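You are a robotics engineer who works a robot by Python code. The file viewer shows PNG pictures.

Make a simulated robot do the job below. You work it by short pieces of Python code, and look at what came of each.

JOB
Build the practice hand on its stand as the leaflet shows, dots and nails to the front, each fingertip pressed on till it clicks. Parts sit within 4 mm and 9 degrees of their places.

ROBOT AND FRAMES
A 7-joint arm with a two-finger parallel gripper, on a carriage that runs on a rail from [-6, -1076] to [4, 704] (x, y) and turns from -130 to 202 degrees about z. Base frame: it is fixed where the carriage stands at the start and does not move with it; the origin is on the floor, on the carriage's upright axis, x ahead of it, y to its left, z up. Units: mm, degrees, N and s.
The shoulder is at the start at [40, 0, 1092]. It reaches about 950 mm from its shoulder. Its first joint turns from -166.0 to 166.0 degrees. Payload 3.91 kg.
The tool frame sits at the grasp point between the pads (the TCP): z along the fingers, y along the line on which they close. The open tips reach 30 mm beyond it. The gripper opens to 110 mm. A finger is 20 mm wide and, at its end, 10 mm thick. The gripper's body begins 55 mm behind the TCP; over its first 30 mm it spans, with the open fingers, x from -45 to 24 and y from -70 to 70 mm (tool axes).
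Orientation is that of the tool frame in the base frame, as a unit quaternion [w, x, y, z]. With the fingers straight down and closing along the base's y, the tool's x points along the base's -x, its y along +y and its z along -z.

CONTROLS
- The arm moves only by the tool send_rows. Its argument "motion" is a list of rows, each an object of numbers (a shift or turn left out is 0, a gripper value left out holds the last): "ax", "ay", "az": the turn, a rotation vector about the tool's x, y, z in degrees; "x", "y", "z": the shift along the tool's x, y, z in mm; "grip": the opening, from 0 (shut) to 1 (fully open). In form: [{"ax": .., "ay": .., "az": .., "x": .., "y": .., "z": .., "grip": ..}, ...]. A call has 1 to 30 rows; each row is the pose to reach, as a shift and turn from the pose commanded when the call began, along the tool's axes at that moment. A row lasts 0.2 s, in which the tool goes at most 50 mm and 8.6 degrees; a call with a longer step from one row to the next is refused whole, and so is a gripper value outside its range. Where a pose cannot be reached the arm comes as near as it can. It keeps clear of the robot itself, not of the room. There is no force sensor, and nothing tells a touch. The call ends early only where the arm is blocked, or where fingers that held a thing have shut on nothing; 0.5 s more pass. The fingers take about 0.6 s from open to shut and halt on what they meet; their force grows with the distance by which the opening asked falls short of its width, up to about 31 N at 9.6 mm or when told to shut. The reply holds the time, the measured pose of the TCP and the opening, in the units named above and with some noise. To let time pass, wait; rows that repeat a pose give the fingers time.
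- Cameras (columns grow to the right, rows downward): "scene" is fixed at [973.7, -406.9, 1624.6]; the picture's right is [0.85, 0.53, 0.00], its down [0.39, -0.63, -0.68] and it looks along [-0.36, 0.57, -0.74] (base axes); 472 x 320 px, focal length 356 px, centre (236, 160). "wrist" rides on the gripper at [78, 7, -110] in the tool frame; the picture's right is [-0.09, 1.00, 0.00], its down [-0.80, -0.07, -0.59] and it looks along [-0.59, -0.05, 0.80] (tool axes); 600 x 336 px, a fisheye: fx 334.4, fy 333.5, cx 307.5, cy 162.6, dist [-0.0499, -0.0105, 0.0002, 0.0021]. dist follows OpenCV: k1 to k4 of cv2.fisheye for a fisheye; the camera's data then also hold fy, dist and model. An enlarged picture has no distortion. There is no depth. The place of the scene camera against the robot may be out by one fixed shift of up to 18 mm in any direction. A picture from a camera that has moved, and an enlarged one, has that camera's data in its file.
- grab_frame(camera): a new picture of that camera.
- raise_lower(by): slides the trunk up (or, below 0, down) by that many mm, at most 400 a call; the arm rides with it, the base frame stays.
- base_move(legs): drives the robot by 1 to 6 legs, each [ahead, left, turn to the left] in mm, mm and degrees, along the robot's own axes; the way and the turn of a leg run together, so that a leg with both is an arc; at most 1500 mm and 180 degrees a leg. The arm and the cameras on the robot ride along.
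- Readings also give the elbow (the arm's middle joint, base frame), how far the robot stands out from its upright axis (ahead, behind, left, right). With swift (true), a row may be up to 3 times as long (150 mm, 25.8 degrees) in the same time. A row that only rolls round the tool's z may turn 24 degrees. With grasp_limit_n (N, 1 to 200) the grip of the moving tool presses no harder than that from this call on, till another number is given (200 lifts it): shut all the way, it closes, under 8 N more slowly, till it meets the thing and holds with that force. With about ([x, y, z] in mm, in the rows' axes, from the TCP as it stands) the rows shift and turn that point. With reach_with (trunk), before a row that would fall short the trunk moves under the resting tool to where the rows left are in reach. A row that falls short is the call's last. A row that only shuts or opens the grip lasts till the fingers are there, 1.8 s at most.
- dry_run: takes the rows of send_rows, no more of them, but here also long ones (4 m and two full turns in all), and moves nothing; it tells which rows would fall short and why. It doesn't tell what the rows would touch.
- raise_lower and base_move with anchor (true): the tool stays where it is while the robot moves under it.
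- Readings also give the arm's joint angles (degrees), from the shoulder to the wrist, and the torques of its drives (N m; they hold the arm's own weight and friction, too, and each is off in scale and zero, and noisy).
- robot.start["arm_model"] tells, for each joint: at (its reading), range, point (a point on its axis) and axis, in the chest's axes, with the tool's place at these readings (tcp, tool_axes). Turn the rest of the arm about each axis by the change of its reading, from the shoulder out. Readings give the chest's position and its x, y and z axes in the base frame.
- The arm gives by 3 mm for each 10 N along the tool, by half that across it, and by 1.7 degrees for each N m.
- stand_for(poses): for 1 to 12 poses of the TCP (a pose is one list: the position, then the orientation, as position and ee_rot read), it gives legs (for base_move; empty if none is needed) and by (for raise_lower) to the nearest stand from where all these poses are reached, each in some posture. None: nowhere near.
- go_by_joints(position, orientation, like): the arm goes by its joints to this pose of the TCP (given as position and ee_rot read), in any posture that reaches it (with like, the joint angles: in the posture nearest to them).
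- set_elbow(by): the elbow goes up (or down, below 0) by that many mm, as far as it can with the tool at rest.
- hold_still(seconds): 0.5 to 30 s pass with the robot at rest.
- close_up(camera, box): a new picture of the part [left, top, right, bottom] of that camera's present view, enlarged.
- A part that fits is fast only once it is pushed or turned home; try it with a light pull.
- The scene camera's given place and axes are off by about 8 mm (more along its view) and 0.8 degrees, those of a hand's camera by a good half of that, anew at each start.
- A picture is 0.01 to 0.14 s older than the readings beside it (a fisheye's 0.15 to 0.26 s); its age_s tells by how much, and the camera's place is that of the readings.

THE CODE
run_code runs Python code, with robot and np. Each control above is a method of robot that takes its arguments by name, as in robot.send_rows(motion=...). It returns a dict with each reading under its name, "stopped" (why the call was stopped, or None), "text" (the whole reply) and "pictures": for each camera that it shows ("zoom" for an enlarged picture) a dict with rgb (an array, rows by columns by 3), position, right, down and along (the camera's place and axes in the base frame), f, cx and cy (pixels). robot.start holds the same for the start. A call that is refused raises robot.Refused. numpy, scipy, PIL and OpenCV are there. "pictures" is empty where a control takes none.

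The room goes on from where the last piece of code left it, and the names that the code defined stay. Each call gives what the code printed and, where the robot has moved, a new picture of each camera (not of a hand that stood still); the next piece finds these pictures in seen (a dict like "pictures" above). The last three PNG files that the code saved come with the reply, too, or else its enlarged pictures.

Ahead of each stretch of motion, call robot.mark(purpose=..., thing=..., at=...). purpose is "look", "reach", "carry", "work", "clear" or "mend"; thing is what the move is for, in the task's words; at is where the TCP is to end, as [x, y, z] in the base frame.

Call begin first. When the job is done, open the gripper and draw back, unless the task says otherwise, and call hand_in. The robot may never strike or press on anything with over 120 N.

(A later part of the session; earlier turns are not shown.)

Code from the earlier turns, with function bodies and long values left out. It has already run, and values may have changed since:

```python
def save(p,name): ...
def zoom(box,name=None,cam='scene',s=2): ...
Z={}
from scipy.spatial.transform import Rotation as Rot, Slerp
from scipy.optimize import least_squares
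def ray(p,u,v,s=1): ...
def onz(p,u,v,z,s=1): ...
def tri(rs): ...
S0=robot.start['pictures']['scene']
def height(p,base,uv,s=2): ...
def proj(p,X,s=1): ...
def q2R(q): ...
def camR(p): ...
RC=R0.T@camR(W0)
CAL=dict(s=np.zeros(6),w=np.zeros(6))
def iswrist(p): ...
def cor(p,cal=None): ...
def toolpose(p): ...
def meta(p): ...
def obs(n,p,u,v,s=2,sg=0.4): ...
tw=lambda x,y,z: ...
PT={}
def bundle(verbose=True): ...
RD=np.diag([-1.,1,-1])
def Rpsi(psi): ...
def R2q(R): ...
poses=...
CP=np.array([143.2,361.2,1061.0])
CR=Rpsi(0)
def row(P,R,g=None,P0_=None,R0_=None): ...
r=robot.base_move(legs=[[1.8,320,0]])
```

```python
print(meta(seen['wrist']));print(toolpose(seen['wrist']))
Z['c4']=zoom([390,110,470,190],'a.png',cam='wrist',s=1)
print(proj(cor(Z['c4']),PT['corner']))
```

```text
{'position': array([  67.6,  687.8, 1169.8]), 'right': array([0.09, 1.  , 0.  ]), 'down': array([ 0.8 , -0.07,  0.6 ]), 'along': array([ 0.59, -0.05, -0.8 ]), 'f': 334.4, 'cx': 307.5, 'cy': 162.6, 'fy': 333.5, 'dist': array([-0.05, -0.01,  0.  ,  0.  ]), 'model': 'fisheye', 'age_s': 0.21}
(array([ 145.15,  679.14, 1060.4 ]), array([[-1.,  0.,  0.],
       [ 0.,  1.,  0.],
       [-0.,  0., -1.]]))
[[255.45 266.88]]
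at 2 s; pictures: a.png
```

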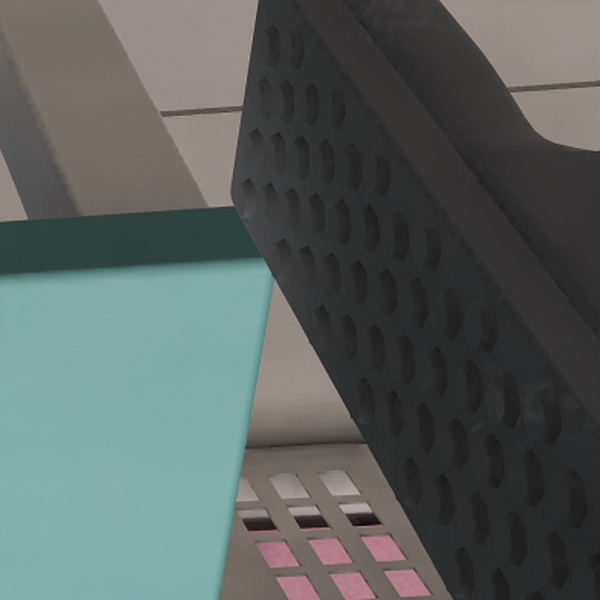

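```python
TC=np.array([78.,7,-110])
CP=np.array([145.6,681.2,1060.7]);CR=Rpsi(0.0);CPSI=0.0;CTILT=np.zeros(3);CG=110.
LOG=[]
def Rfull(psi,tilt=None):
    R=Rpsi(psi)
    return R if tilt is None else Rot.from_rotvec(np.radians(tilt)).as_matrix()@R
AM=robot.start['arm_model']
def fk(r):
    q=np.array(r['joint angles'])-AM['at']; P=np.array(AM['tcp']);R=np.array(AM['tool_axes']).T
    for i in range(6,-1,-1):
        a=np.array(AM['axis'][i]);a/=np.linalg.norm(a);M=Rot.from_rotvec(a*np.radians(q[i])).as_matrix();o=np.array(AM['point'][i])
        P=o+M@(P-o);R=M@R
    return P,R
def send(states,show=True,**kw):
    global CP,CR,CPSI,CTILT,CG,LAST
    rows=[row(P,Rfull(psi,t),g) for P,psi,t,g in states]
    r=robot.send_rows(motion=rows,**kw); LAST=r
    P,psi,t,g=states[-1]
    CP=np.array(P,float);CPSI=psi;CTILT=np.array(t,float);CR=Rfull(psi,t);CG=g
    LOG.append((CP.copy(),CR.copy(),{k:v for k,v in r.items() if k!='pictures'}))
    if show or r['stopped']: rep(r)
    return r
def rep(r):
    Pf,Rf=fk(r)
    print('t',r['clock'],'cmd',CP,round(CPSI,1),'read-cmd',np.array(r['position'])-CP,np.degrees(Rot.from_matrix(q2R(r['ee_rot'])@CR.T).as_rotvec()),'fk-cmd',Pf+[2.3,320,1092]-CP,'w',r['grip_width'],'STOP' if r['stopped'] else '',r['stopped'] or '')
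    print('   q',r['joint angles'],'tq',r['joint torques'],'chest',r['chest position'])
def path(pts,psi=None,tilt=None,g=None,v=45,w=8.2,rad=40,turn=(0,1),gspan=(0,1),vend=None,vstart=None):
    """rounded polyline from CP through pts; yaw/tilt change within the share 'turn' of the way"""
    psi=CPSI if psi is None else psi; tilt=CTILT if tilt is None else np.array(tilt,float); g=CG if g is None else g
    W=[CP]+[np.array(p,float) for p in pts]; D=[W[0]]
    for i in range(1,len(W)-1):
        a,b,c=W[i-1],W[i],W[i+1]; la,lc=np.linalg.norm(a-b),np.linalg.norm(c-b)
        ri=rad[i-1] if hasattr(rad,'__len__') else rad
        ra=min(ri,la*(1 if i==1 else .5));rc=min(ri,lc*(1 if i==len(W)-2 else .5))
        p0=b+(a-b)/la*ra;p2=b+(c-b)/lc*rc
        D+=[(1-t)**2*p0+2*t*(1-t)*b+t*t*p2 for t in np.linspace(0,1,15)]
    D.append(W[-1]);D=np.array(D);s=np.r_[0,np.cumsum(np.linalg.norm(np.diff(D,axis=0),axis=1)+1e-9)];L=s[-1]
    u=np.linspace(0,1,801);P=np.stack([np.interp(u*L,s,D[:,k]) for k in range(3)],1)
    f=np.clip((u-turn[0])/(turn[1]-turn[0]),0,1); A=np.hypot(psi-CPSI,np.linalg.norm(tilt-CTILT))
    vv=np.full(800,float(v));sm=(u[1:]+u[:-1])/2*L
    if vend: vv=np.minimum(vv,np.sqrt(vend**2+2*14*(L-sm)))
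    if vstart: vv=np.minimum(vv,np.sqrt(vstart**2+2*14*sm))
    dt=np.maximum(np.diff(u)*L/vv,np.diff(f)*A/w)+1e-9;T=np.r_[0,np.cumsum(dt)];n=max(1,int(np.ceil(T[-1]-1e-3)))
    out=[]
    for k in range(1,n+1):
        uu=np.interp(T[-1]*k/n,T,u);ff=np.interp(uu,u,f);gg=np.clip((k/n-gspan[0])/(gspan[1]-gspan[0]),0,1)
        out.append((np.array([np.interp(uu,u,P[:,j]) for j in range(3)]),CPSI+(psi-CPSI)*ff,CTILT+(tilt-CTILT)*ff,CG+(g-CG)*gg))
    return out
def go(*a,kw={},**k):
    st=path(*a,**k); print('rows',len(st))
    while st:
        r=send(st[:30],**kw); st=st[30:]
        if r['stopped']: break
    return r
def wpose(p,P=None,R=None):
    P=CP if P is None else P;R=CR if R is None else R
    q=dict(p);q['given']=toolpose(p);q['position']=P+R@TC;q['right'],q['down'],q['along']=(R@RC).T;q['P']=P.copy();q['R']=R.copy();return q
robot.mark(purpose='reach',thing='pink wrist ring',at=[565,490,975])
r=go([[565,490,975]],psi=15,vstart=15,vend=12)
print(r['text'],list(r['pictures']))
```

```text
rows 12
t 5.2 cmd [565. 490. 975.] 15.0 read-cmd [ 1.4 -1.9  0.4] [-0.04  0.34 -0.18] fk-cmd [ 0.87 -0.82  0.47] w 109.8  
   q [-24.1, 35.4, -8.6, 94.5, 6.5, 50.8, -2.1] tq [0.02, -16.58, -1.31, -8.79, 0.05, -0.08, 0.23] chest [2.0, 320.5, 1092.6]
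clock: 5.2
position: [566.4, 488.1, 975.4]
ee_rot: [-0.003, -0.129, 0.992, 0.0]
grip_width: 109.8
joint angles: [-24.1, 35.4, -8.6, 94.5, 6.5, 50.8, -2.1]
joint torques: [0.02, -16.58, -1.31, -8.79, 0.05, -0.08, 0.23]
elbow: [273.9, 415.8, 1382.7]
joints allow a turn about the tool's z of: [210.0, -220.0]
trunk travel left (down, up): [-537.0, 53.0]
robot x, y, heading: [-2.4, 322.8, 0.2]
stands out: [617.0, 209.0, 595.0, 1606.0]
chest position: [2.0, 320.5, 1092.6]
chest axes: [[1.0, -0.0015, 0.0001], [0.0015, 1.0, -0.0001], [-0.0001, 0.0001, 1.0]] []
at 5 s; pictures: scene, wrist
```

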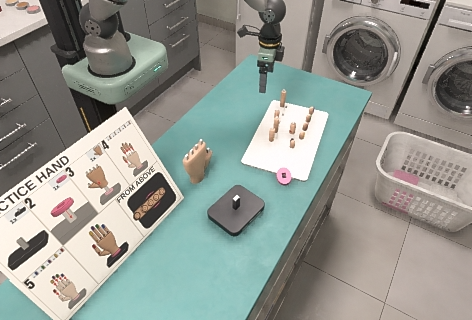

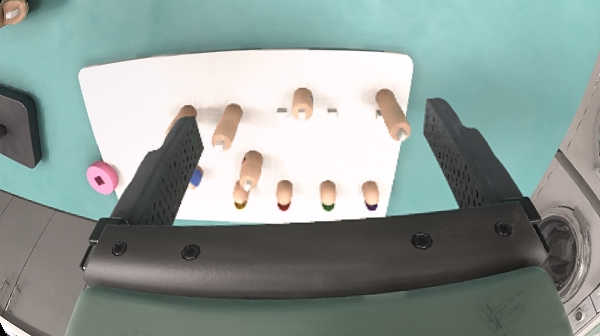

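```python
def wz(box,name=None,s=1.5):
    p=zoom(box,name,cam='wrist',s=s); return wpose(p)
Z['A1']=wz([280,45,420,185],'a.png');Z['A2']=wz([170,90,300,220],'b.png');Z['A3']=wz([270,130,390,250],'c.png')
Z['A4']=wz([70,145,135,210],'d.png');Z['A5']=wz([0,70,70,180],'e.png');Z['Ag']=zoom([225,50,303,103],'f.png');PA=(CP.copy(),CR.copy())
Z['A6']=wz([0,0,50,50],'g.png');Z['A0']=wpose(seen['wrist'])
print(Z['A1']['given'][0]-CP,np.degrees(Rot.from_matrix(Z['A1']['given'][1]@CR.T).as_rotvec()))
```

```text
[ 1.36 -1.88  0.48] [ 0.07  0.18 -0.18]
at 5 s; pictures: e.png, f.png, g.png
```

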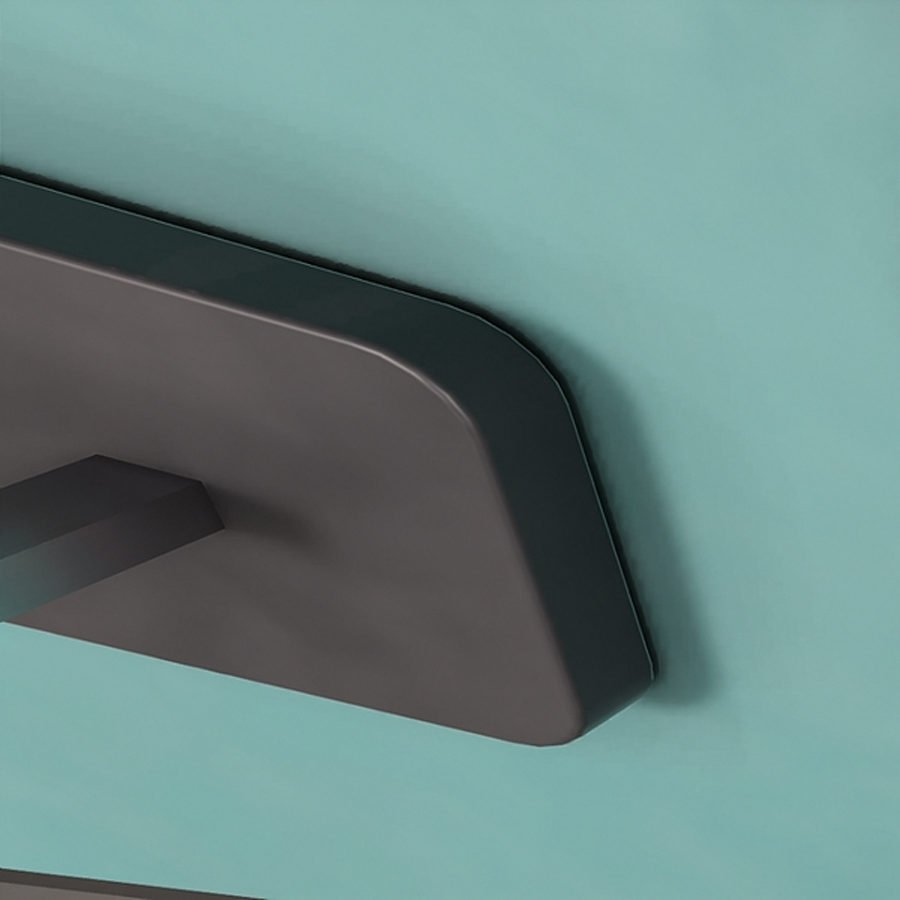

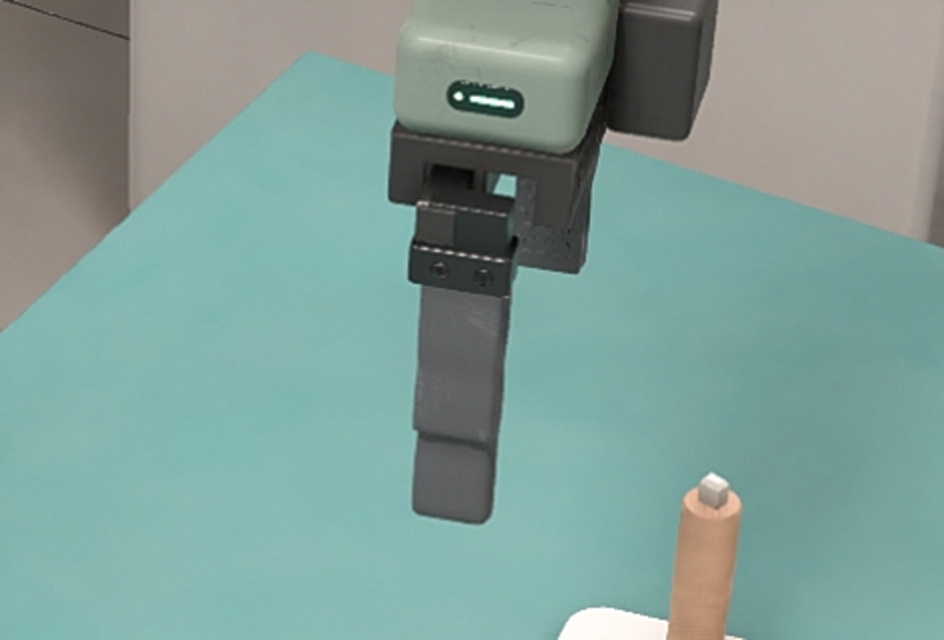

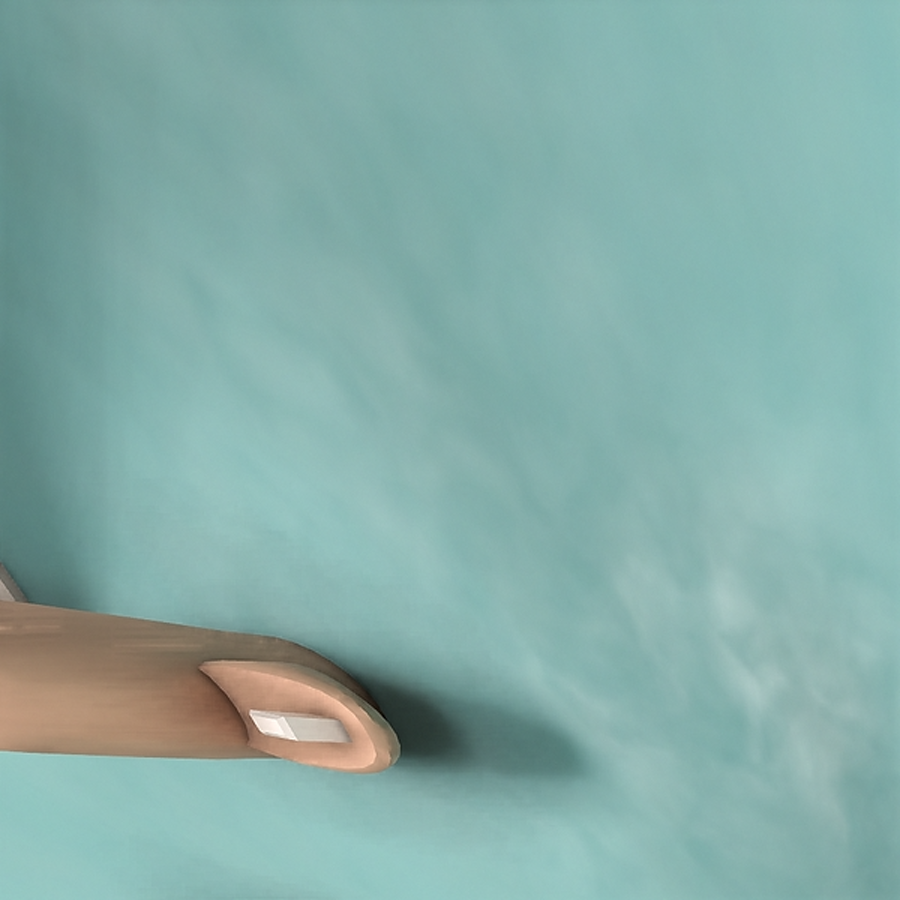

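View /workdir/runs/start0/a.png

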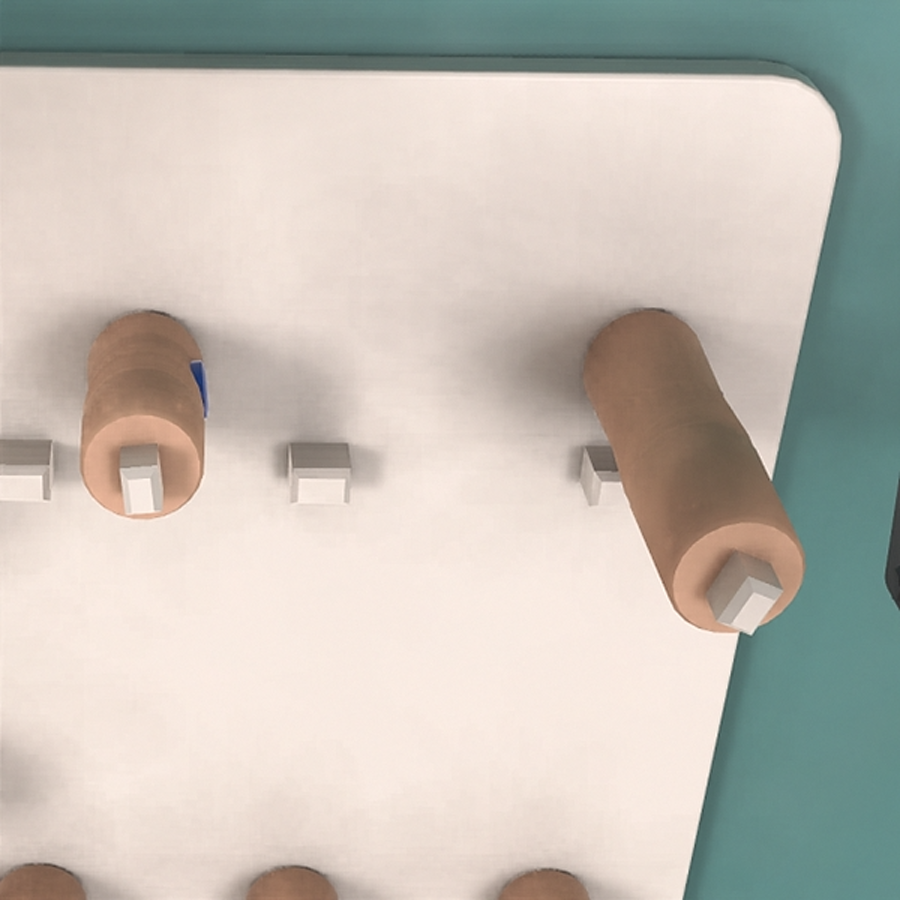

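View /workdir/runs/start0/b.png

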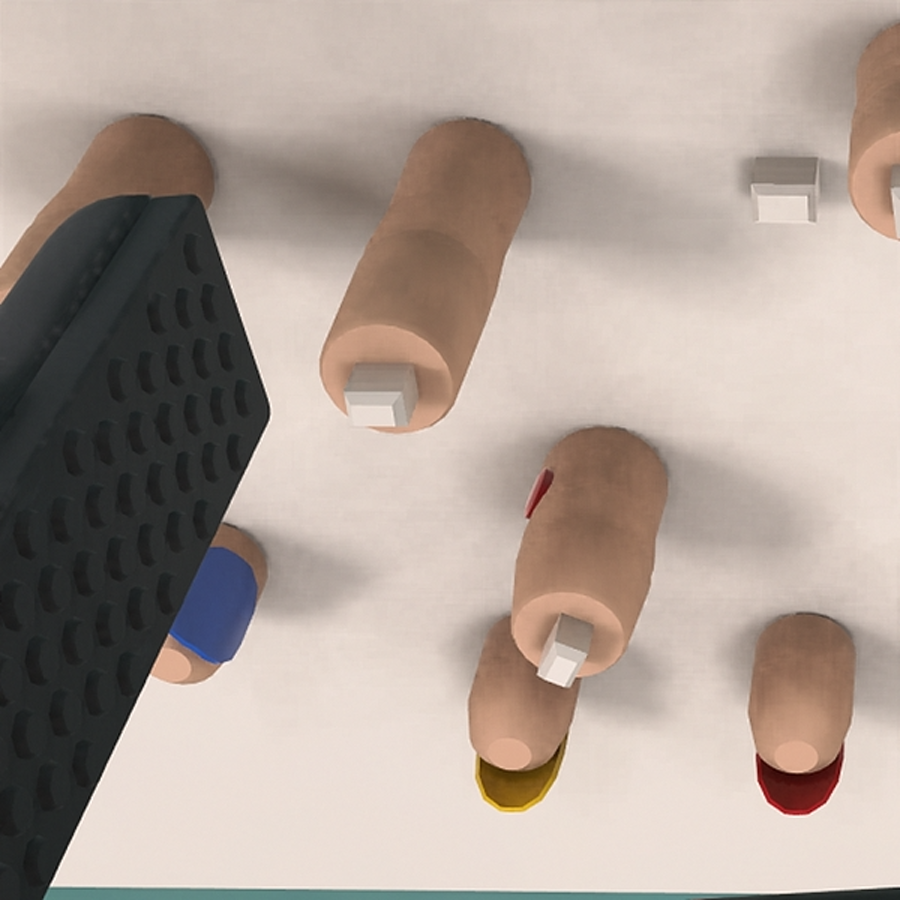

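View /workdir/runs/start0/c.png

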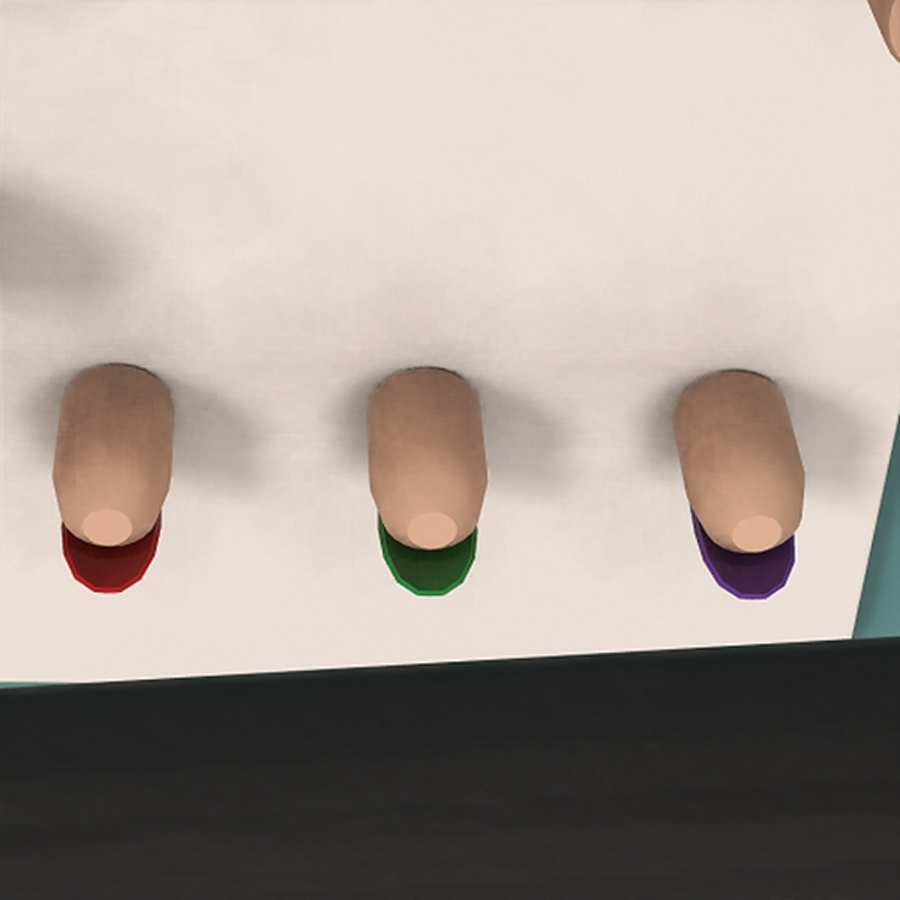

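View /workdir/runs/start0/d.png

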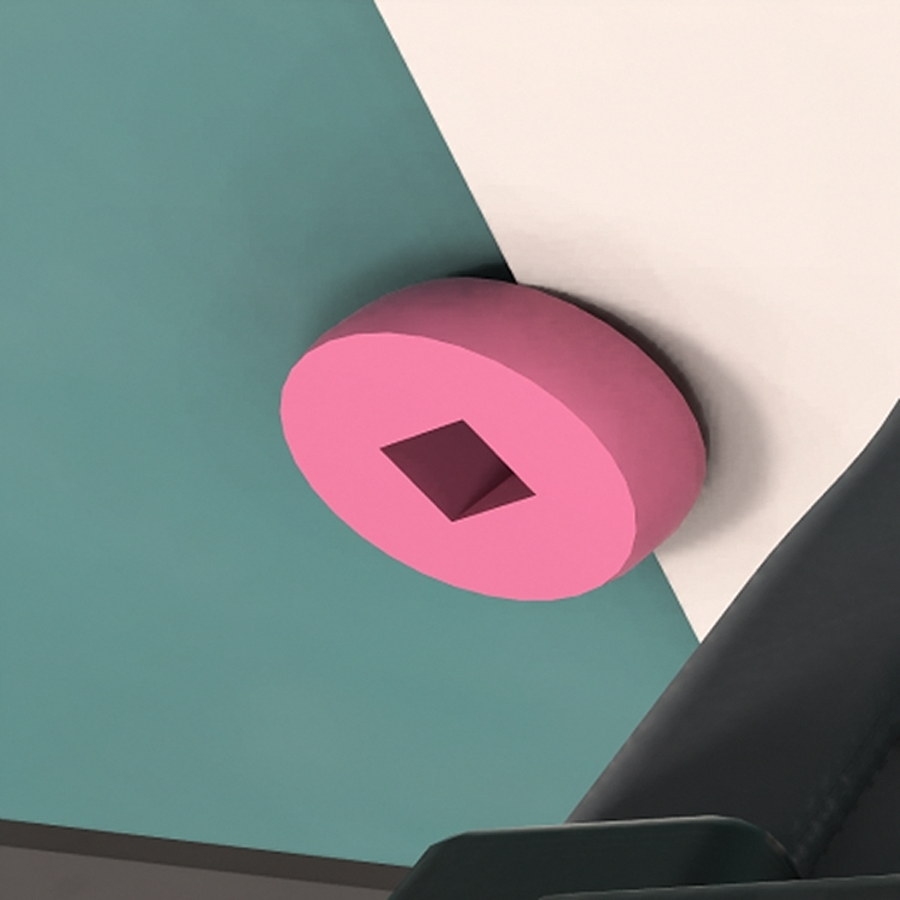

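```python
VIEW={}   # id -> (P,R) prior tool pose
DV={}
def addview(k,P,R): VIEW[k]=(np.array(P,float),np.array(R,float)); DV[k]=np.zeros(6)
def meanpose(p,r):
    P1,R1=p['given'] if 'given' in p else toolpose(p)
    P2,R2=np.array(r['position']),q2R(r['ee_rot'])
    return (P1+P2)/2,Rot.from_matrix([R1,R2]).mean().as_matrix()
def vpose(k,dv=None):
    dv=DV[k] if dv is None else dv
    return VIEW[k][0]+dv[:3],Rot.from_rotvec(np.radians(dv[3:])).as_matrix()@VIEW[k][1]
RS=camR(S0);OS=np.array(S0['position'])
def campose(k,cs=None,cw=None,dv=None):
    cs=CAL['s'] if cs is None else cs; cw=CAL['w'] if cw is None else cw
    if k is None: return OS+RS@cs[:3],RS@Rot.from_rotvec(np.radians(cs[3:])).as_matrix()
    P,R=(np.zeros(3),np.eye(3)) if k=='tool' else vpose(k,dv)
    return P+R@(TC+RC@cw[:3]),R@RC@Rot.from_rotvec(np.radians(cw[3:])).as_matrix()
def cor(p,k=0):
    k=p.get('view') if k==0 else k
    q=dict(p);o,R=campose(k);q['position']=o;q['right'],q['down'],q['along']=R.T;return q
OBS=[]
def obs(n,p,u,v,s=None,sg=None):
    # n: name, or (view,[x,y,z] in tool frame)
    k=p.get('view'); s=s or (2 if k is None else 1.5); sg=sg or (0.35 if k is None else 0.2)
    q=dict(meta(p));q['right'],q['down'],q['along']=np.eye(3)
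    OBS.append((n,k,ray(q,u,v,s)[1],sg))
def bundle(verbose=True,only=None):
    from collections import Counter
    c=Counter(o[0] for o in OBS if isinstance(o[0],str));names=sorted(n for n in c if c[n]>1)
    use=[o for o in OBS if not isinstance(o[0],str) or o[0] in names]
    vs=[k for k in VIEW if any(o[1]==k or (not isinstance(o[0],str) and o[0][0]==k) for o in use)];nv=len(vs);b=12+6*nv
    def r0(o):
        oo,R=campose(o[1]);return oo,R@o[2]
    x0=[CAL['s'],CAL['w']]+[DV[k] for k in vs]+[tri([r0(o) for o in use if o[0]==n])[0] for n in names]
    ix={n:i for i,n in enumerate(names)}
    def res(x,raw=False):
        dv={k:x[12+6*i:18+6*i] for i,k in enumerate(vs)}
        cp={k:campose(k,x[:6],x[6:12],dv.get(k)) for k in [None]+vs};vp={k:vpose(k,dv[k]) for k in vs}
        out=[]
        for n,k,dc,sg in use:
            X=x[b+3*ix[n]:b+3+3*ix[n]] if isinstance(n,str) else vp[n[0]][0]+vp[n[0]][1]@np.array(n[1])
            oo,R=cp[k];d=R@dc;e=(X-oo)-d*np.dot(X-oo,d);out.append(e if raw else e/sg)
        if raw: return out
        return np.concatenate(out+[x[:3]/14,x[3:6]/0.6,x[6:9]/3.5,x[9:12]/0.35]+[dv[k]/np.array([.7,.7,.5,.12,.12,.12]) for k in vs])
    sol=least_squares(res,np.concatenate(x0),method='lm');x=sol.x
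    CAL['s']=x[:6];CAL['w']=x[6:12];sd=np.sqrt(np.diag(np.linalg.inv(sol.jac.T@sol.jac)))
    for i,k in enumerate(vs): DV[k]=x[12+6*i:18+6*i]
    for n,i in ix.items(): PT[n]=x[b+3*i:b+3+3*i]
    if verbose:
        print('scene',x[:6],'+-',sd[:6]);print('wrist',x[6:12],'+-',sd[6:12],'chi2',round(2*sol.cost,1))
        for k in vs: print(' view',k,DV[k])
        rr=res(x,True)
        print('fixed',[round(float(np.linalg.norm(e)),2) for e,o in zip(rr,use) if not isinstance(o[0],str)])
        for n,i in ix.items():
            if only is None or any(n.startswith(a) for a in only): print(n,PT[n],[round(float(np.linalg.norm(e)),2) for e,o in zip(rr,use) if o[0]==n])
addview('0',[143.3,361.6,1061.0],Rpsi(0));addview('1',[145.8,681.1,1060.4],Rpsi(0));addview('A',*meanpose(Z['A1'],LAST))
for k in ['fl','fr','c2']: Z[k]['view']='0'
Z['c4']['view']='1'
for k in ['A0','A1','A2','A3','A4','A5','A6']: Z[k]['view']='A'
obs(('0',(10,-54.9,30)),Z['fl'],669,150,sg=.3);obs(('0',(-10,-54.9,30)),Z['fl'],736,354,sg=.3)
obs(('0',(10,54.9,30)),Z['fr'],109,146,sg=.3);obs(('0',(-10,54.9,30)),Z['fr'],81,347,sg=.3)
obs(('0',(-10,-54.9,30)),Z['g0'],387,572,sg=.6);obs(('0',(10,54.9,30)),Z['g0'],603,384,sg=.6);obs(('0',(-10,54.9,30)),Z['g0'],653,400,sg=.6)
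obs(('A',(-10,54.9,30)),Z['Ag'],579,273,sg=.6)
obs('corner',Z['c1'],430,232,2,1.5);obs('corner',Z['c2'],857,632,2,1.5);obs('corner',Z['c4'],276,257,1,1.5)
for n,a,b in [('ringTL',(443,276),(463,420)),('ringTR',(493,271),(536,494)),('ringBR',(503,336),(453,521)),('ringBL',(454,342),(380,448))]: obs(n,Z['ring'],*a);obs(n,Z['A4'],*b)
for n,a,k,b in [('tp',(727,88),'A3',(756,534)),('tg',(690,183),'A3',(432,530)),('tr',(652,283),'A3',(107,527)),('ty',(612,387),'A2',(508,753)),('tb',(496,493),'A2',(171,664)),
  ('fb',(309,111),'A1',(142,496)),('fg',(303,203),'A2',(373,414)),('fr',(504,267),'A2',(558,671)),('traypeg2',(379,157),'A1',(321,490))]: obs(n,Z['tray2'],*a);obs(n,Z[k],*b)
obs('fy',Z['tray2'],250,332);obs('traypeg1',Z['tray2'],421,62)
obs('fp',Z['Ag'],712,478);obs('fp',Z['A1'],752,612)
obs('post--',Z['stand'],433,298);obs('post+-',Z['stand'],470,322);obs('post++',Z['stand'],519,279)
obs('post--',Z['A5'],97,455);obs('post-+',Z['A5'],202,482);obs('post++',Z['A5'],225,527)
obs('palm0T',Z['palm'],524,188);obs('palm0T',Z['A6'],263,722,sg=.4)
bundle()
```

```text
scene [13.31  5.24  2.77  0.45  0.53  0.77] +- [4.02 4.58 3.37 0.22 0.18 0.11]
wrist [-1.55 -1.97  4.83  0.07 -0.07 -0.27] +- [0.67 0.64 0.41 0.23 0.21 0.13] chi2 32.7
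 view 0 [ 0.25  0.17 -0.09  0.03  0.01 -0.02]
 view 1 [ 0.05 -0.11 -0.01 -0.02 -0.01 -0.01]
 view A [-0.33 -0.07  0.11 -0.03 -0.    0.06]
fixed [0.38, 0.29, 0.11, 0.4, 1.07, 0.99, 0.41, 1.0]
corner [319.28 832.45 796.81] [0.43, 0.59, 0.54]
fb [615.08 490.74 848.97] [0.24, 0.08]
fg [641.28 429.54 870.48] [0.11, 0.03]
fp [600.99 563.17 880.  ] [0.21, 0.07]
fr [692.57 452.49 853.89] [0.53, 0.17]
palm0T [528.54 197.7  866.56] [0.07, 0.09]
post++ [700.93  92.7  821.69] [0.05, 0.02]
post-- [686.24  77.32 821.9 ] [0.09, 0.03]
ringBL [754.22 248.97 813.7 ] [0.13, 0.04]
ringBR [764.21 256.   814.97] [0.11, 0.04]
ringTL [743.73 263.68 817.6 ] [0.1, 0.03]
ringTR [753.88 270.56 818.62] [0.17, 0.05]
tb [720.52 391.65 832.93] [0.24, 0.08]
tg [714.65 534.45 833.55] [0.11, 0.03]
tp [707.12 579.36 833.75] [0.14, 0.05]
tr [722.41 489.42 833.34] [0.12, 0.04]
traypeg2 [626.54 519.66 816.71] [0.36, 0.12]
ty [729.89 444.11 833.31] [0.52, 0.17]
at 5 s; pictures: none, as the robot has not moved
```

```python
def unit(v): v=np.array(v,float); return v/np.linalg.norm(v)
def ringframe():
    TL,TR,BR,BL=[PT['ring'+k] for k in('TL','TR','BR','BL')]
    c=(TL+TR+BR+BL)/4; a=unit(TL+TR-BL-BR); b=unit(TR+BR-TL-BL); n=unit(np.cross(b,a))
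    return c,a,n
def psitilt(xdir,n):
    ax=np.cross([0,0,1],n);t=np.degrees(np.arcsin(np.linalg.norm(ax)))*unit(ax)
    x0=Rot.from_rotvec(-np.radians(t)).apply(xdir);return np.degrees(np.arctan2(-x0[1],-x0[0])),t
c,a,n=ringframe();psi,t=psitilt(-a,n);print(c,a,n,psi,t)
tgt=c+n*(30+50)
st=path([c+n*150+[-20,20,0],tgt],psi=psi,tilt=t,g=60,vstart=15,vend=12,rad=70)
print(len(st),robot.dry_run(motion=[row(P,Rfull(p_,t_),g) for P,p_,t_,g in st])['text'])
robot.mark(purpose='reach',thing='pink wrist ring',at=list(c+n*23))
r=send(st)
```

```text
[754.01 259.8  816.22] [-0.57  0.8   0.21] [ 0.04 -0.22  0.97] 124.86451752014159 [12.79  2.43 -0.  ]
14 every row is in reach
t 8.6 cmd [757.38 242.1  894.17] 124.9 read-cmd [-0.68 -1.4  -0.27] [ 0.    0.22 -0.03] fk-cmd [-0.67 -0.25  0.64] w 59.9  
   q [14.7, 75.7, 19.7, 30.7, -6.9, 79.1, -132.1] tq [-0.48, -23.26, 3.01, -10.4, 0.45, 0.21, 0.18] chest [2.1, 320.4, 1092.6]
at 9 s; pictures: scene, wrist
```

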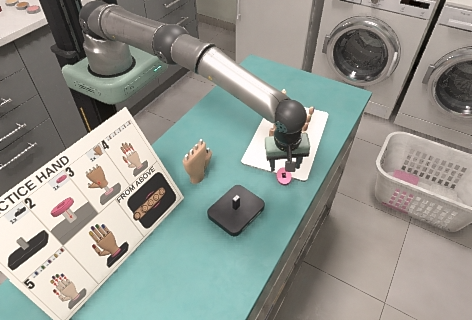

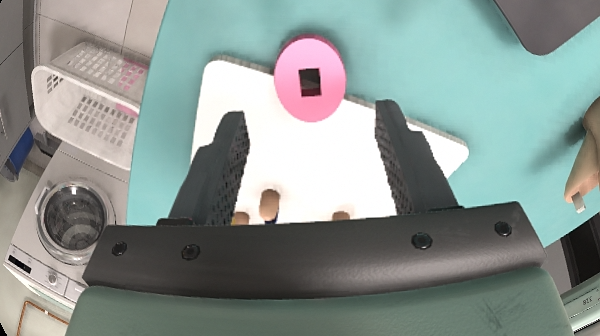

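```python
CUR=None
def newview(k):
    global CUR
    p=robot.grab_frame(camera='wrist')['pictures']['wrist']; P1,R1=toolpose(p)
    addview(k,*meanpose(p,LAST)); CUR=k; p=dict(p);p['view']=k; Z[k+'_']=p; CMD[k]=(CP.copy(),CR.copy())
    print('view',k,'cam-cmd',P1-CP,np.degrees(Rot.from_matrix(R1@CR.T).as_rotvec()))
CMD={'A':PA}
def wz(box,name=None,s=1.5):
    p=dict(zoom(box,name,cam='wrist',s=s)); p['view']=CUR; return p
newview('B')
Z['B1']=wz([260,28,360,128],'a.png');Z['B2']=wz([550,170,600,220],'b.png',s=1);Z['Bg']=zoom([250,138,328,191],'c.png')
Z['B3']=wz([215,80,405,230],'d.png');
```

```text
view B cam-cmd [-2.11 -1.06  0.81] [ 0.05  0.25 -0.25]
at 9 s; pictures: b.png, c.png, d.png
```

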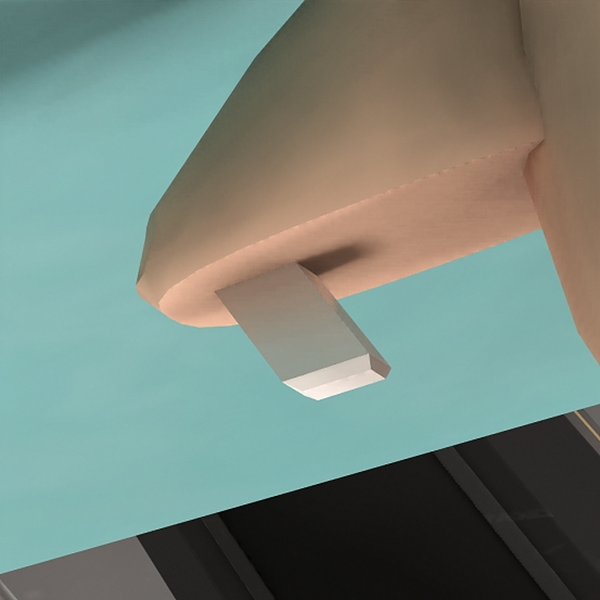

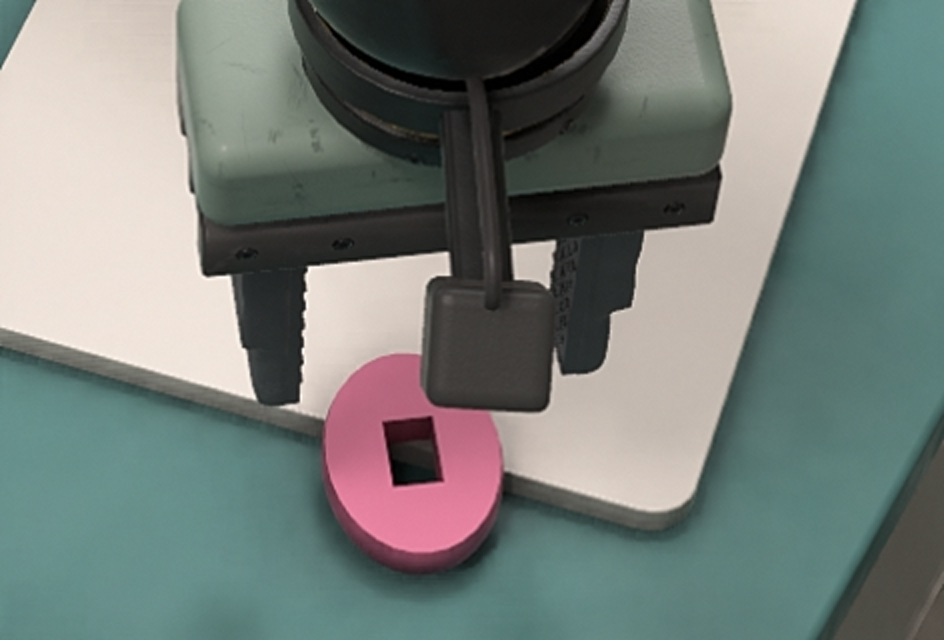

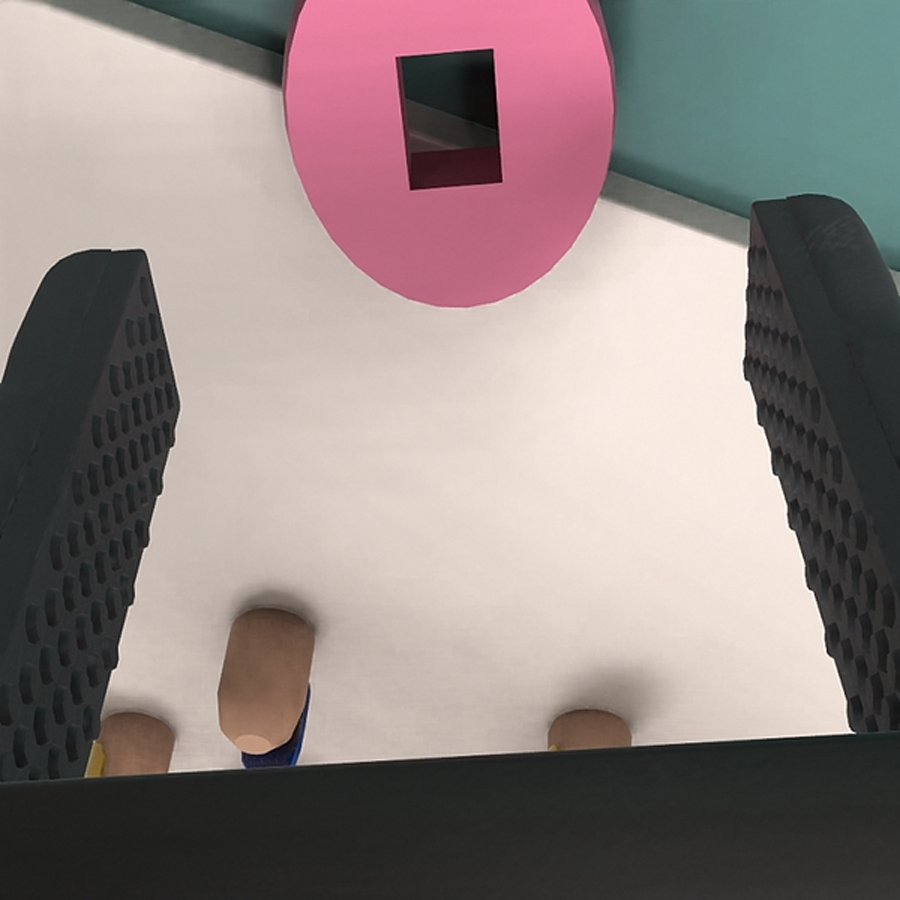

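View /workdir/runs/start0/a.png

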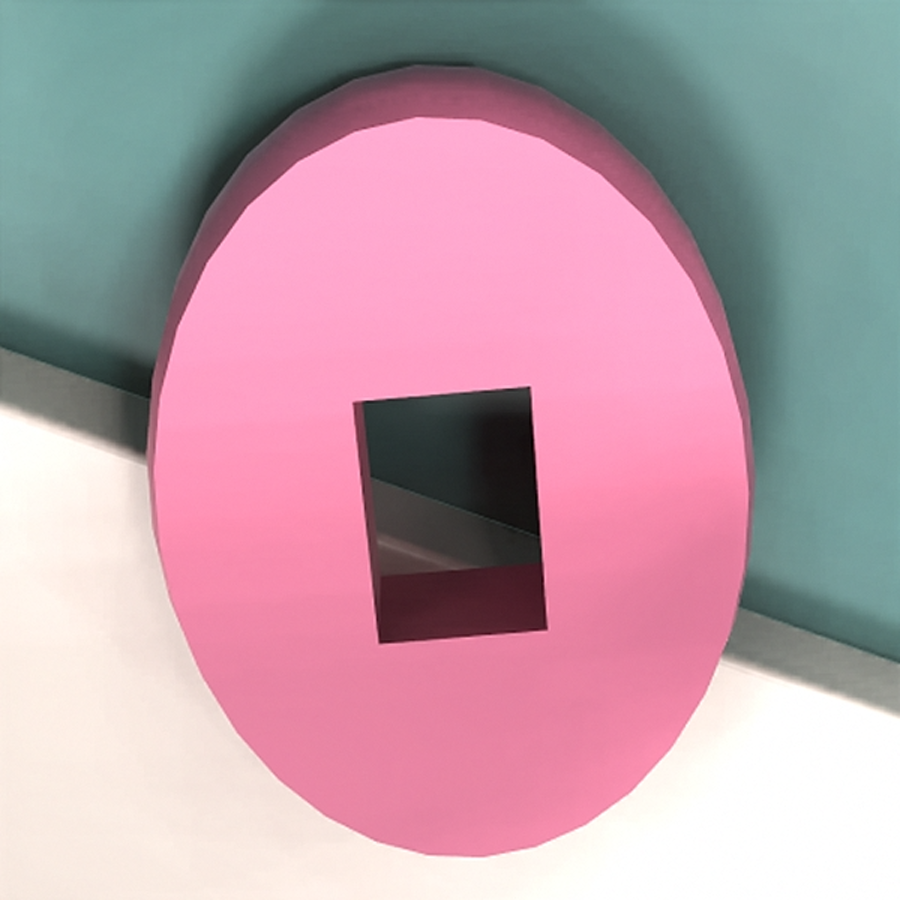

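```python
for n_,b in [('ringTL',(547,629)),('ringTR',(379,644)),('ringBR',(353,402)),('ringBL',(531,386))]: obs(n_,Z['B1'],*b)
obs(('B',(10,-30,30)),Z['B3'],146,250,sg=.3);obs(('B',(-10,-30,30)),Z['B3'],179,406,sg=.3);obs(('B',(10,30,30)),Z['B3'],752,202,sg=.3);obs(('B',(-10,30,30)),Z['B3'],745,362,sg=.3)
obs(('B',(10,30,30)),Z['Bg'],299,402,sg=.6);obs(('B',(10,-30,30)),Z['Bg'],562,374,sg=.6)
obs('tb',Z['B3'],253,744);obs('palm0T',Z['B2'],344,385,1,.4)
bundle()
c,a,n=ringframe();psi,t=psitilt(-a,n);print(c,a,n,psi,t)
def onplane(p,u,v,c,n,s=1.5):
    o,d=ray(cor(p),u,v,s);return o+d*np.dot(c-o,n)/np.dot(d,n)
Pv,Rv=vpose('B');print('true-cmd',Pv-CP,'ring in tool',Rv.T@(c-Pv),Rv.T@n,Rv.T@a)
for uv in [(154,480),(748,470),(415,118),(487,856)]: print(Rv.T@(onplane(Z['B1'],*uv,c,n)-c))
for h in (7,8,9,10,12): print(h,proj(cor(Z['B1']),PT['ringTR']-n*h,1.5))
```

```text
scene [8.42 4.67 4.5  0.45 0.73 0.84] +- [2.9  2.79 2.09 0.14 0.14 0.08]
wrist [-1.23 -1.92  4.9   0.02 -0.18 -0.16] +- [0.39 0.52 0.36 0.18 0.13 0.09] chi2 70.6
 view 0 [ 0.4   0.28 -0.18  0.03  0.01 -0.02]
 view 1 [ 0.1  -0.12  0.01 -0.01 -0.02 -0.02]
 view A [-0.92 -0.44  0.13 -0.06  0.05  0.04]
 view B [ 0.4   0.27  0.05  0.01  0.01 -0.03]
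fixed [0.46, 0.22, 0.26, 0.17, 1.07, 1.12, 0.37, 1.01, 0.44, 0.75, 0.38, 1.09, 0.27, 1.5]
corner [320.44 831.85 797.09] [0.37, 0.91, 0.73]
fb [614.51 490.2  849.29] [0.29, 0.1]
fg [640.5  428.99 870.79] [0.0, 0.0]
fp [600.61 562.58 880.31] [0.26, 0.09]
fr [691.76 451.78 854.26] [0.58, 0.19]
palm0T [527.31 197.25 866.85] [0.22, 0.16, 0.27]
post++ [699.18  92.15 822.22] [0.09, 0.03]
post-- [684.47  76.81 822.44] [0.11, 0.04]
ringBL [752.71 248.3  814.28] [0.17, 0.01, 0.05]
ringBR [762.85 255.26 815.47] [0.23, 0.01, 0.07]
ringTL [742.35 262.96 818.1 ] [0.06, 0.0, 0.02]
ringTR [752.47 269.93 819.22] [0.17, 0.09, 0.1]
tb [719.71 390.85 833.14] [0.4, 0.09, 0.09]
tg [714.03 533.55 833.96] [0.16, 0.05]
tp [706.64 578.42 834.15] [0.23, 0.08]
tr [721.66 488.56 833.76] [0.14, 0.05]
traypeg2 [626.04 519.04 817.07] [0.34, 0.11]
ty [729.01 443.29 833.73] [0.5, 0.16]
[752.6  259.11 816.77] [-0.56  0.8   0.21] [ 0.04 -0.22  0.97] 124.70377537274716 [12.82  2.4  -0.  ]
true-cmd [-1.   -0.96  0.32] ring in tool [-0.29 -0.03 79.86] [-0.  0. -1.] [-1.  0.  0.]
[  4.67 -20.92  -0.08]
[ 1.78 21.12  0.06]
[27.78 -0.24 -0.07]
[-27.81   0.39   0.07]
7 [[381.26 602.74]]
8 [[381.45 597.17]]
9 [[381.64 591.64]]
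10 [[381.83 586.15]]
12 [[382.21 575.31]]
at 9 s; pictures: none, as the robot has not moved
```

```python
def grip(g,n=1,**kw): return send([(CP,CPSI,CTILT,g)]*n,**kw)
tgt=CP+CR@np.array([-0.3,0,59.0])
robot.mark(purpose='reach',thing='pink wrist ring',at=list(tgt))
st=path([tgt],g=54,v=30,vstart=10,vend=3);st.append((st[-1][0],st[-1][1],st[-1][2],54));st.append((st[-1][0],st[-1][1],st[-1][2],0))
r=send(st)
newview('C');Z['C1']=wz([235,85,385,235],'a.png')
```

```text
t 10.7 cmd [754.73 255.39 836.74] 124.9 read-cmd [ 0.77  0.81 -0.24] [ 0.    0.22 -0.03] fk-cmd [ 0.54  1.13 -0.85] w 42.5  
   q [13.7, 79.8, 19.4, 31.8, -7.1, 73.9, -131.8] tq [-0.2, -23.34, 2.99, -10.41, 0.49, 0.21, 0.24] chest [2.1, 320.4, 1092.6]
view C cam-cmd [ 0.52  0.77 -1.32] [ 0.06  0.16 -0.14]
at 11 s; pictures: scene, wrist, a.png
```

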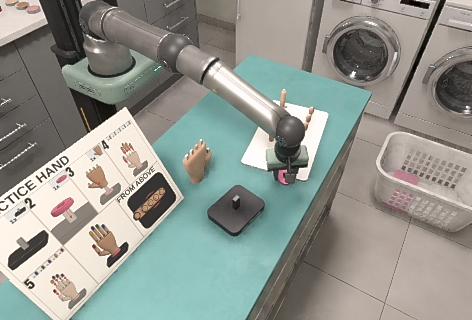

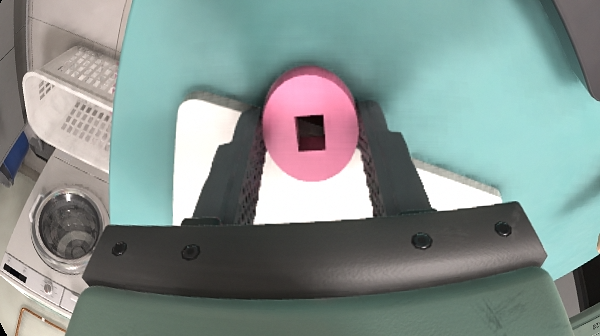

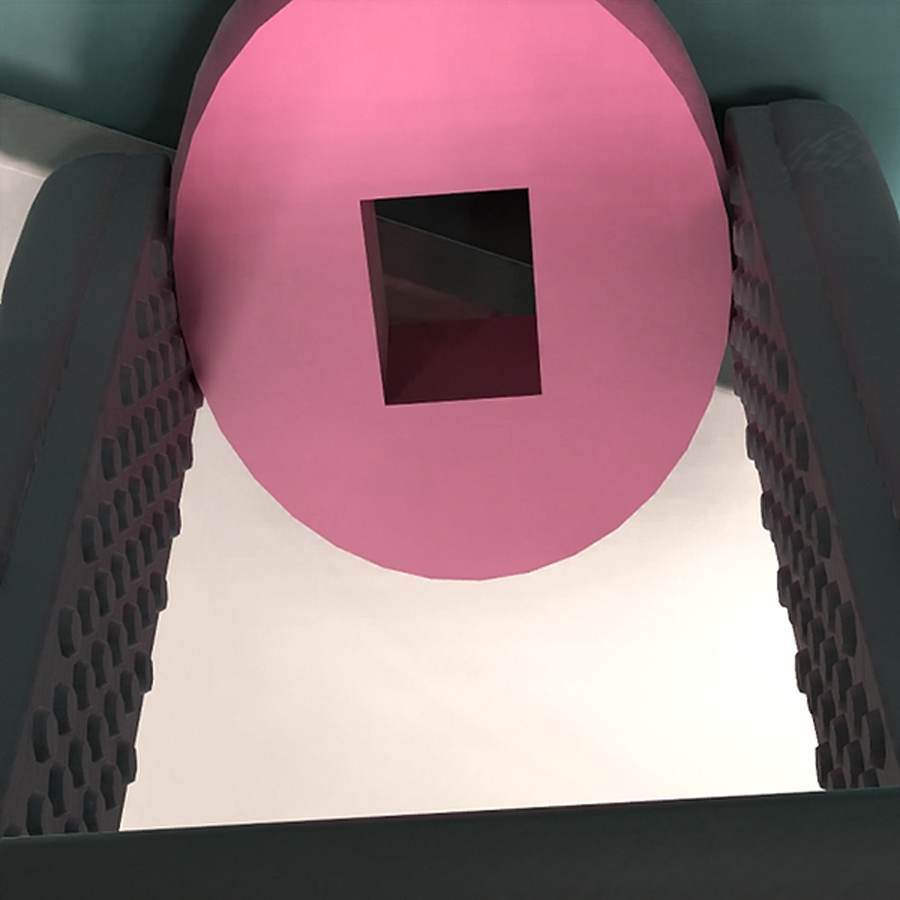

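```python
def az(v): return np.degrees(np.arctan2(v[1],v[0]))
p=cor(Z['stand']);zs=822.3
for a_,b_ in [((160,305),(450,45)),((510,556),(785,275)),((540,43),(780,205)),((165,378),(400,560))]:
    A_,B_=onz(p,*a_,zs,2),onz(p,*b_,zs,2);print(A_,B_,az(B_-A_))
post=(PT['post++']+PT['post--'])/2
print(post,height(p,post,(476,181)))
PSI=78.7;ex=Rpsi(PSI)[:,0]
tgt=np.r_[post[:2],862+33+16]-ex*38
robot.mark(purpose='carry',thing='pink wrist ring',at=[post[0],post[1],856])
r=go([CP+n*72,tgt],psi=PSI,tilt=[0,0,0],turn=(0.12,1),vstart=8,vend=6,rad=45)
newview('D');Z['D1']=wz([235,0,385,160],'a.png');Z['Dg']=zoom([205,160,283,225],'b.png')
```

```text
[629.59  42.   822.3 ] [648.15 145.03 822.3 ] 79.7892035795074
[735.88  25.09 822.3 ] [753.21 125.53 822.3 ] 80.2113191483616
[667.24 157.11 822.3 ] [742.52 143.27 822.3 ] -10.417703427785291
[642.12  25.33 822.3 ] [715.05  11.51 822.3 ] -10.734334661973557
[691.82  84.48 822.33] [691.72  84.42 864.72]
rows 8
t 12.8 cmd [699.27 121.75 911.  ] 78.7 read-cmd [-0.87 -1.95  0.1 ] [-0.1  -0.23  0.18] fk-cmd [-0.85  0.92 -0.69] w 42.5  
   q [19.8, 60.1, 6.5, 57.8, -6.4, 62.1, -92.5] tq [-0.51, -21.65, 0.96, -10.46, 0.02, 0.1, 0.23] chest [2.2, 320.5, 1092.6]
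view D cam-cmd [-0.89 -1.06 -0.55] [-0.05 -0.29  0.16]
at 13 s; pictures: scene, wrist, a.png, b.png
```

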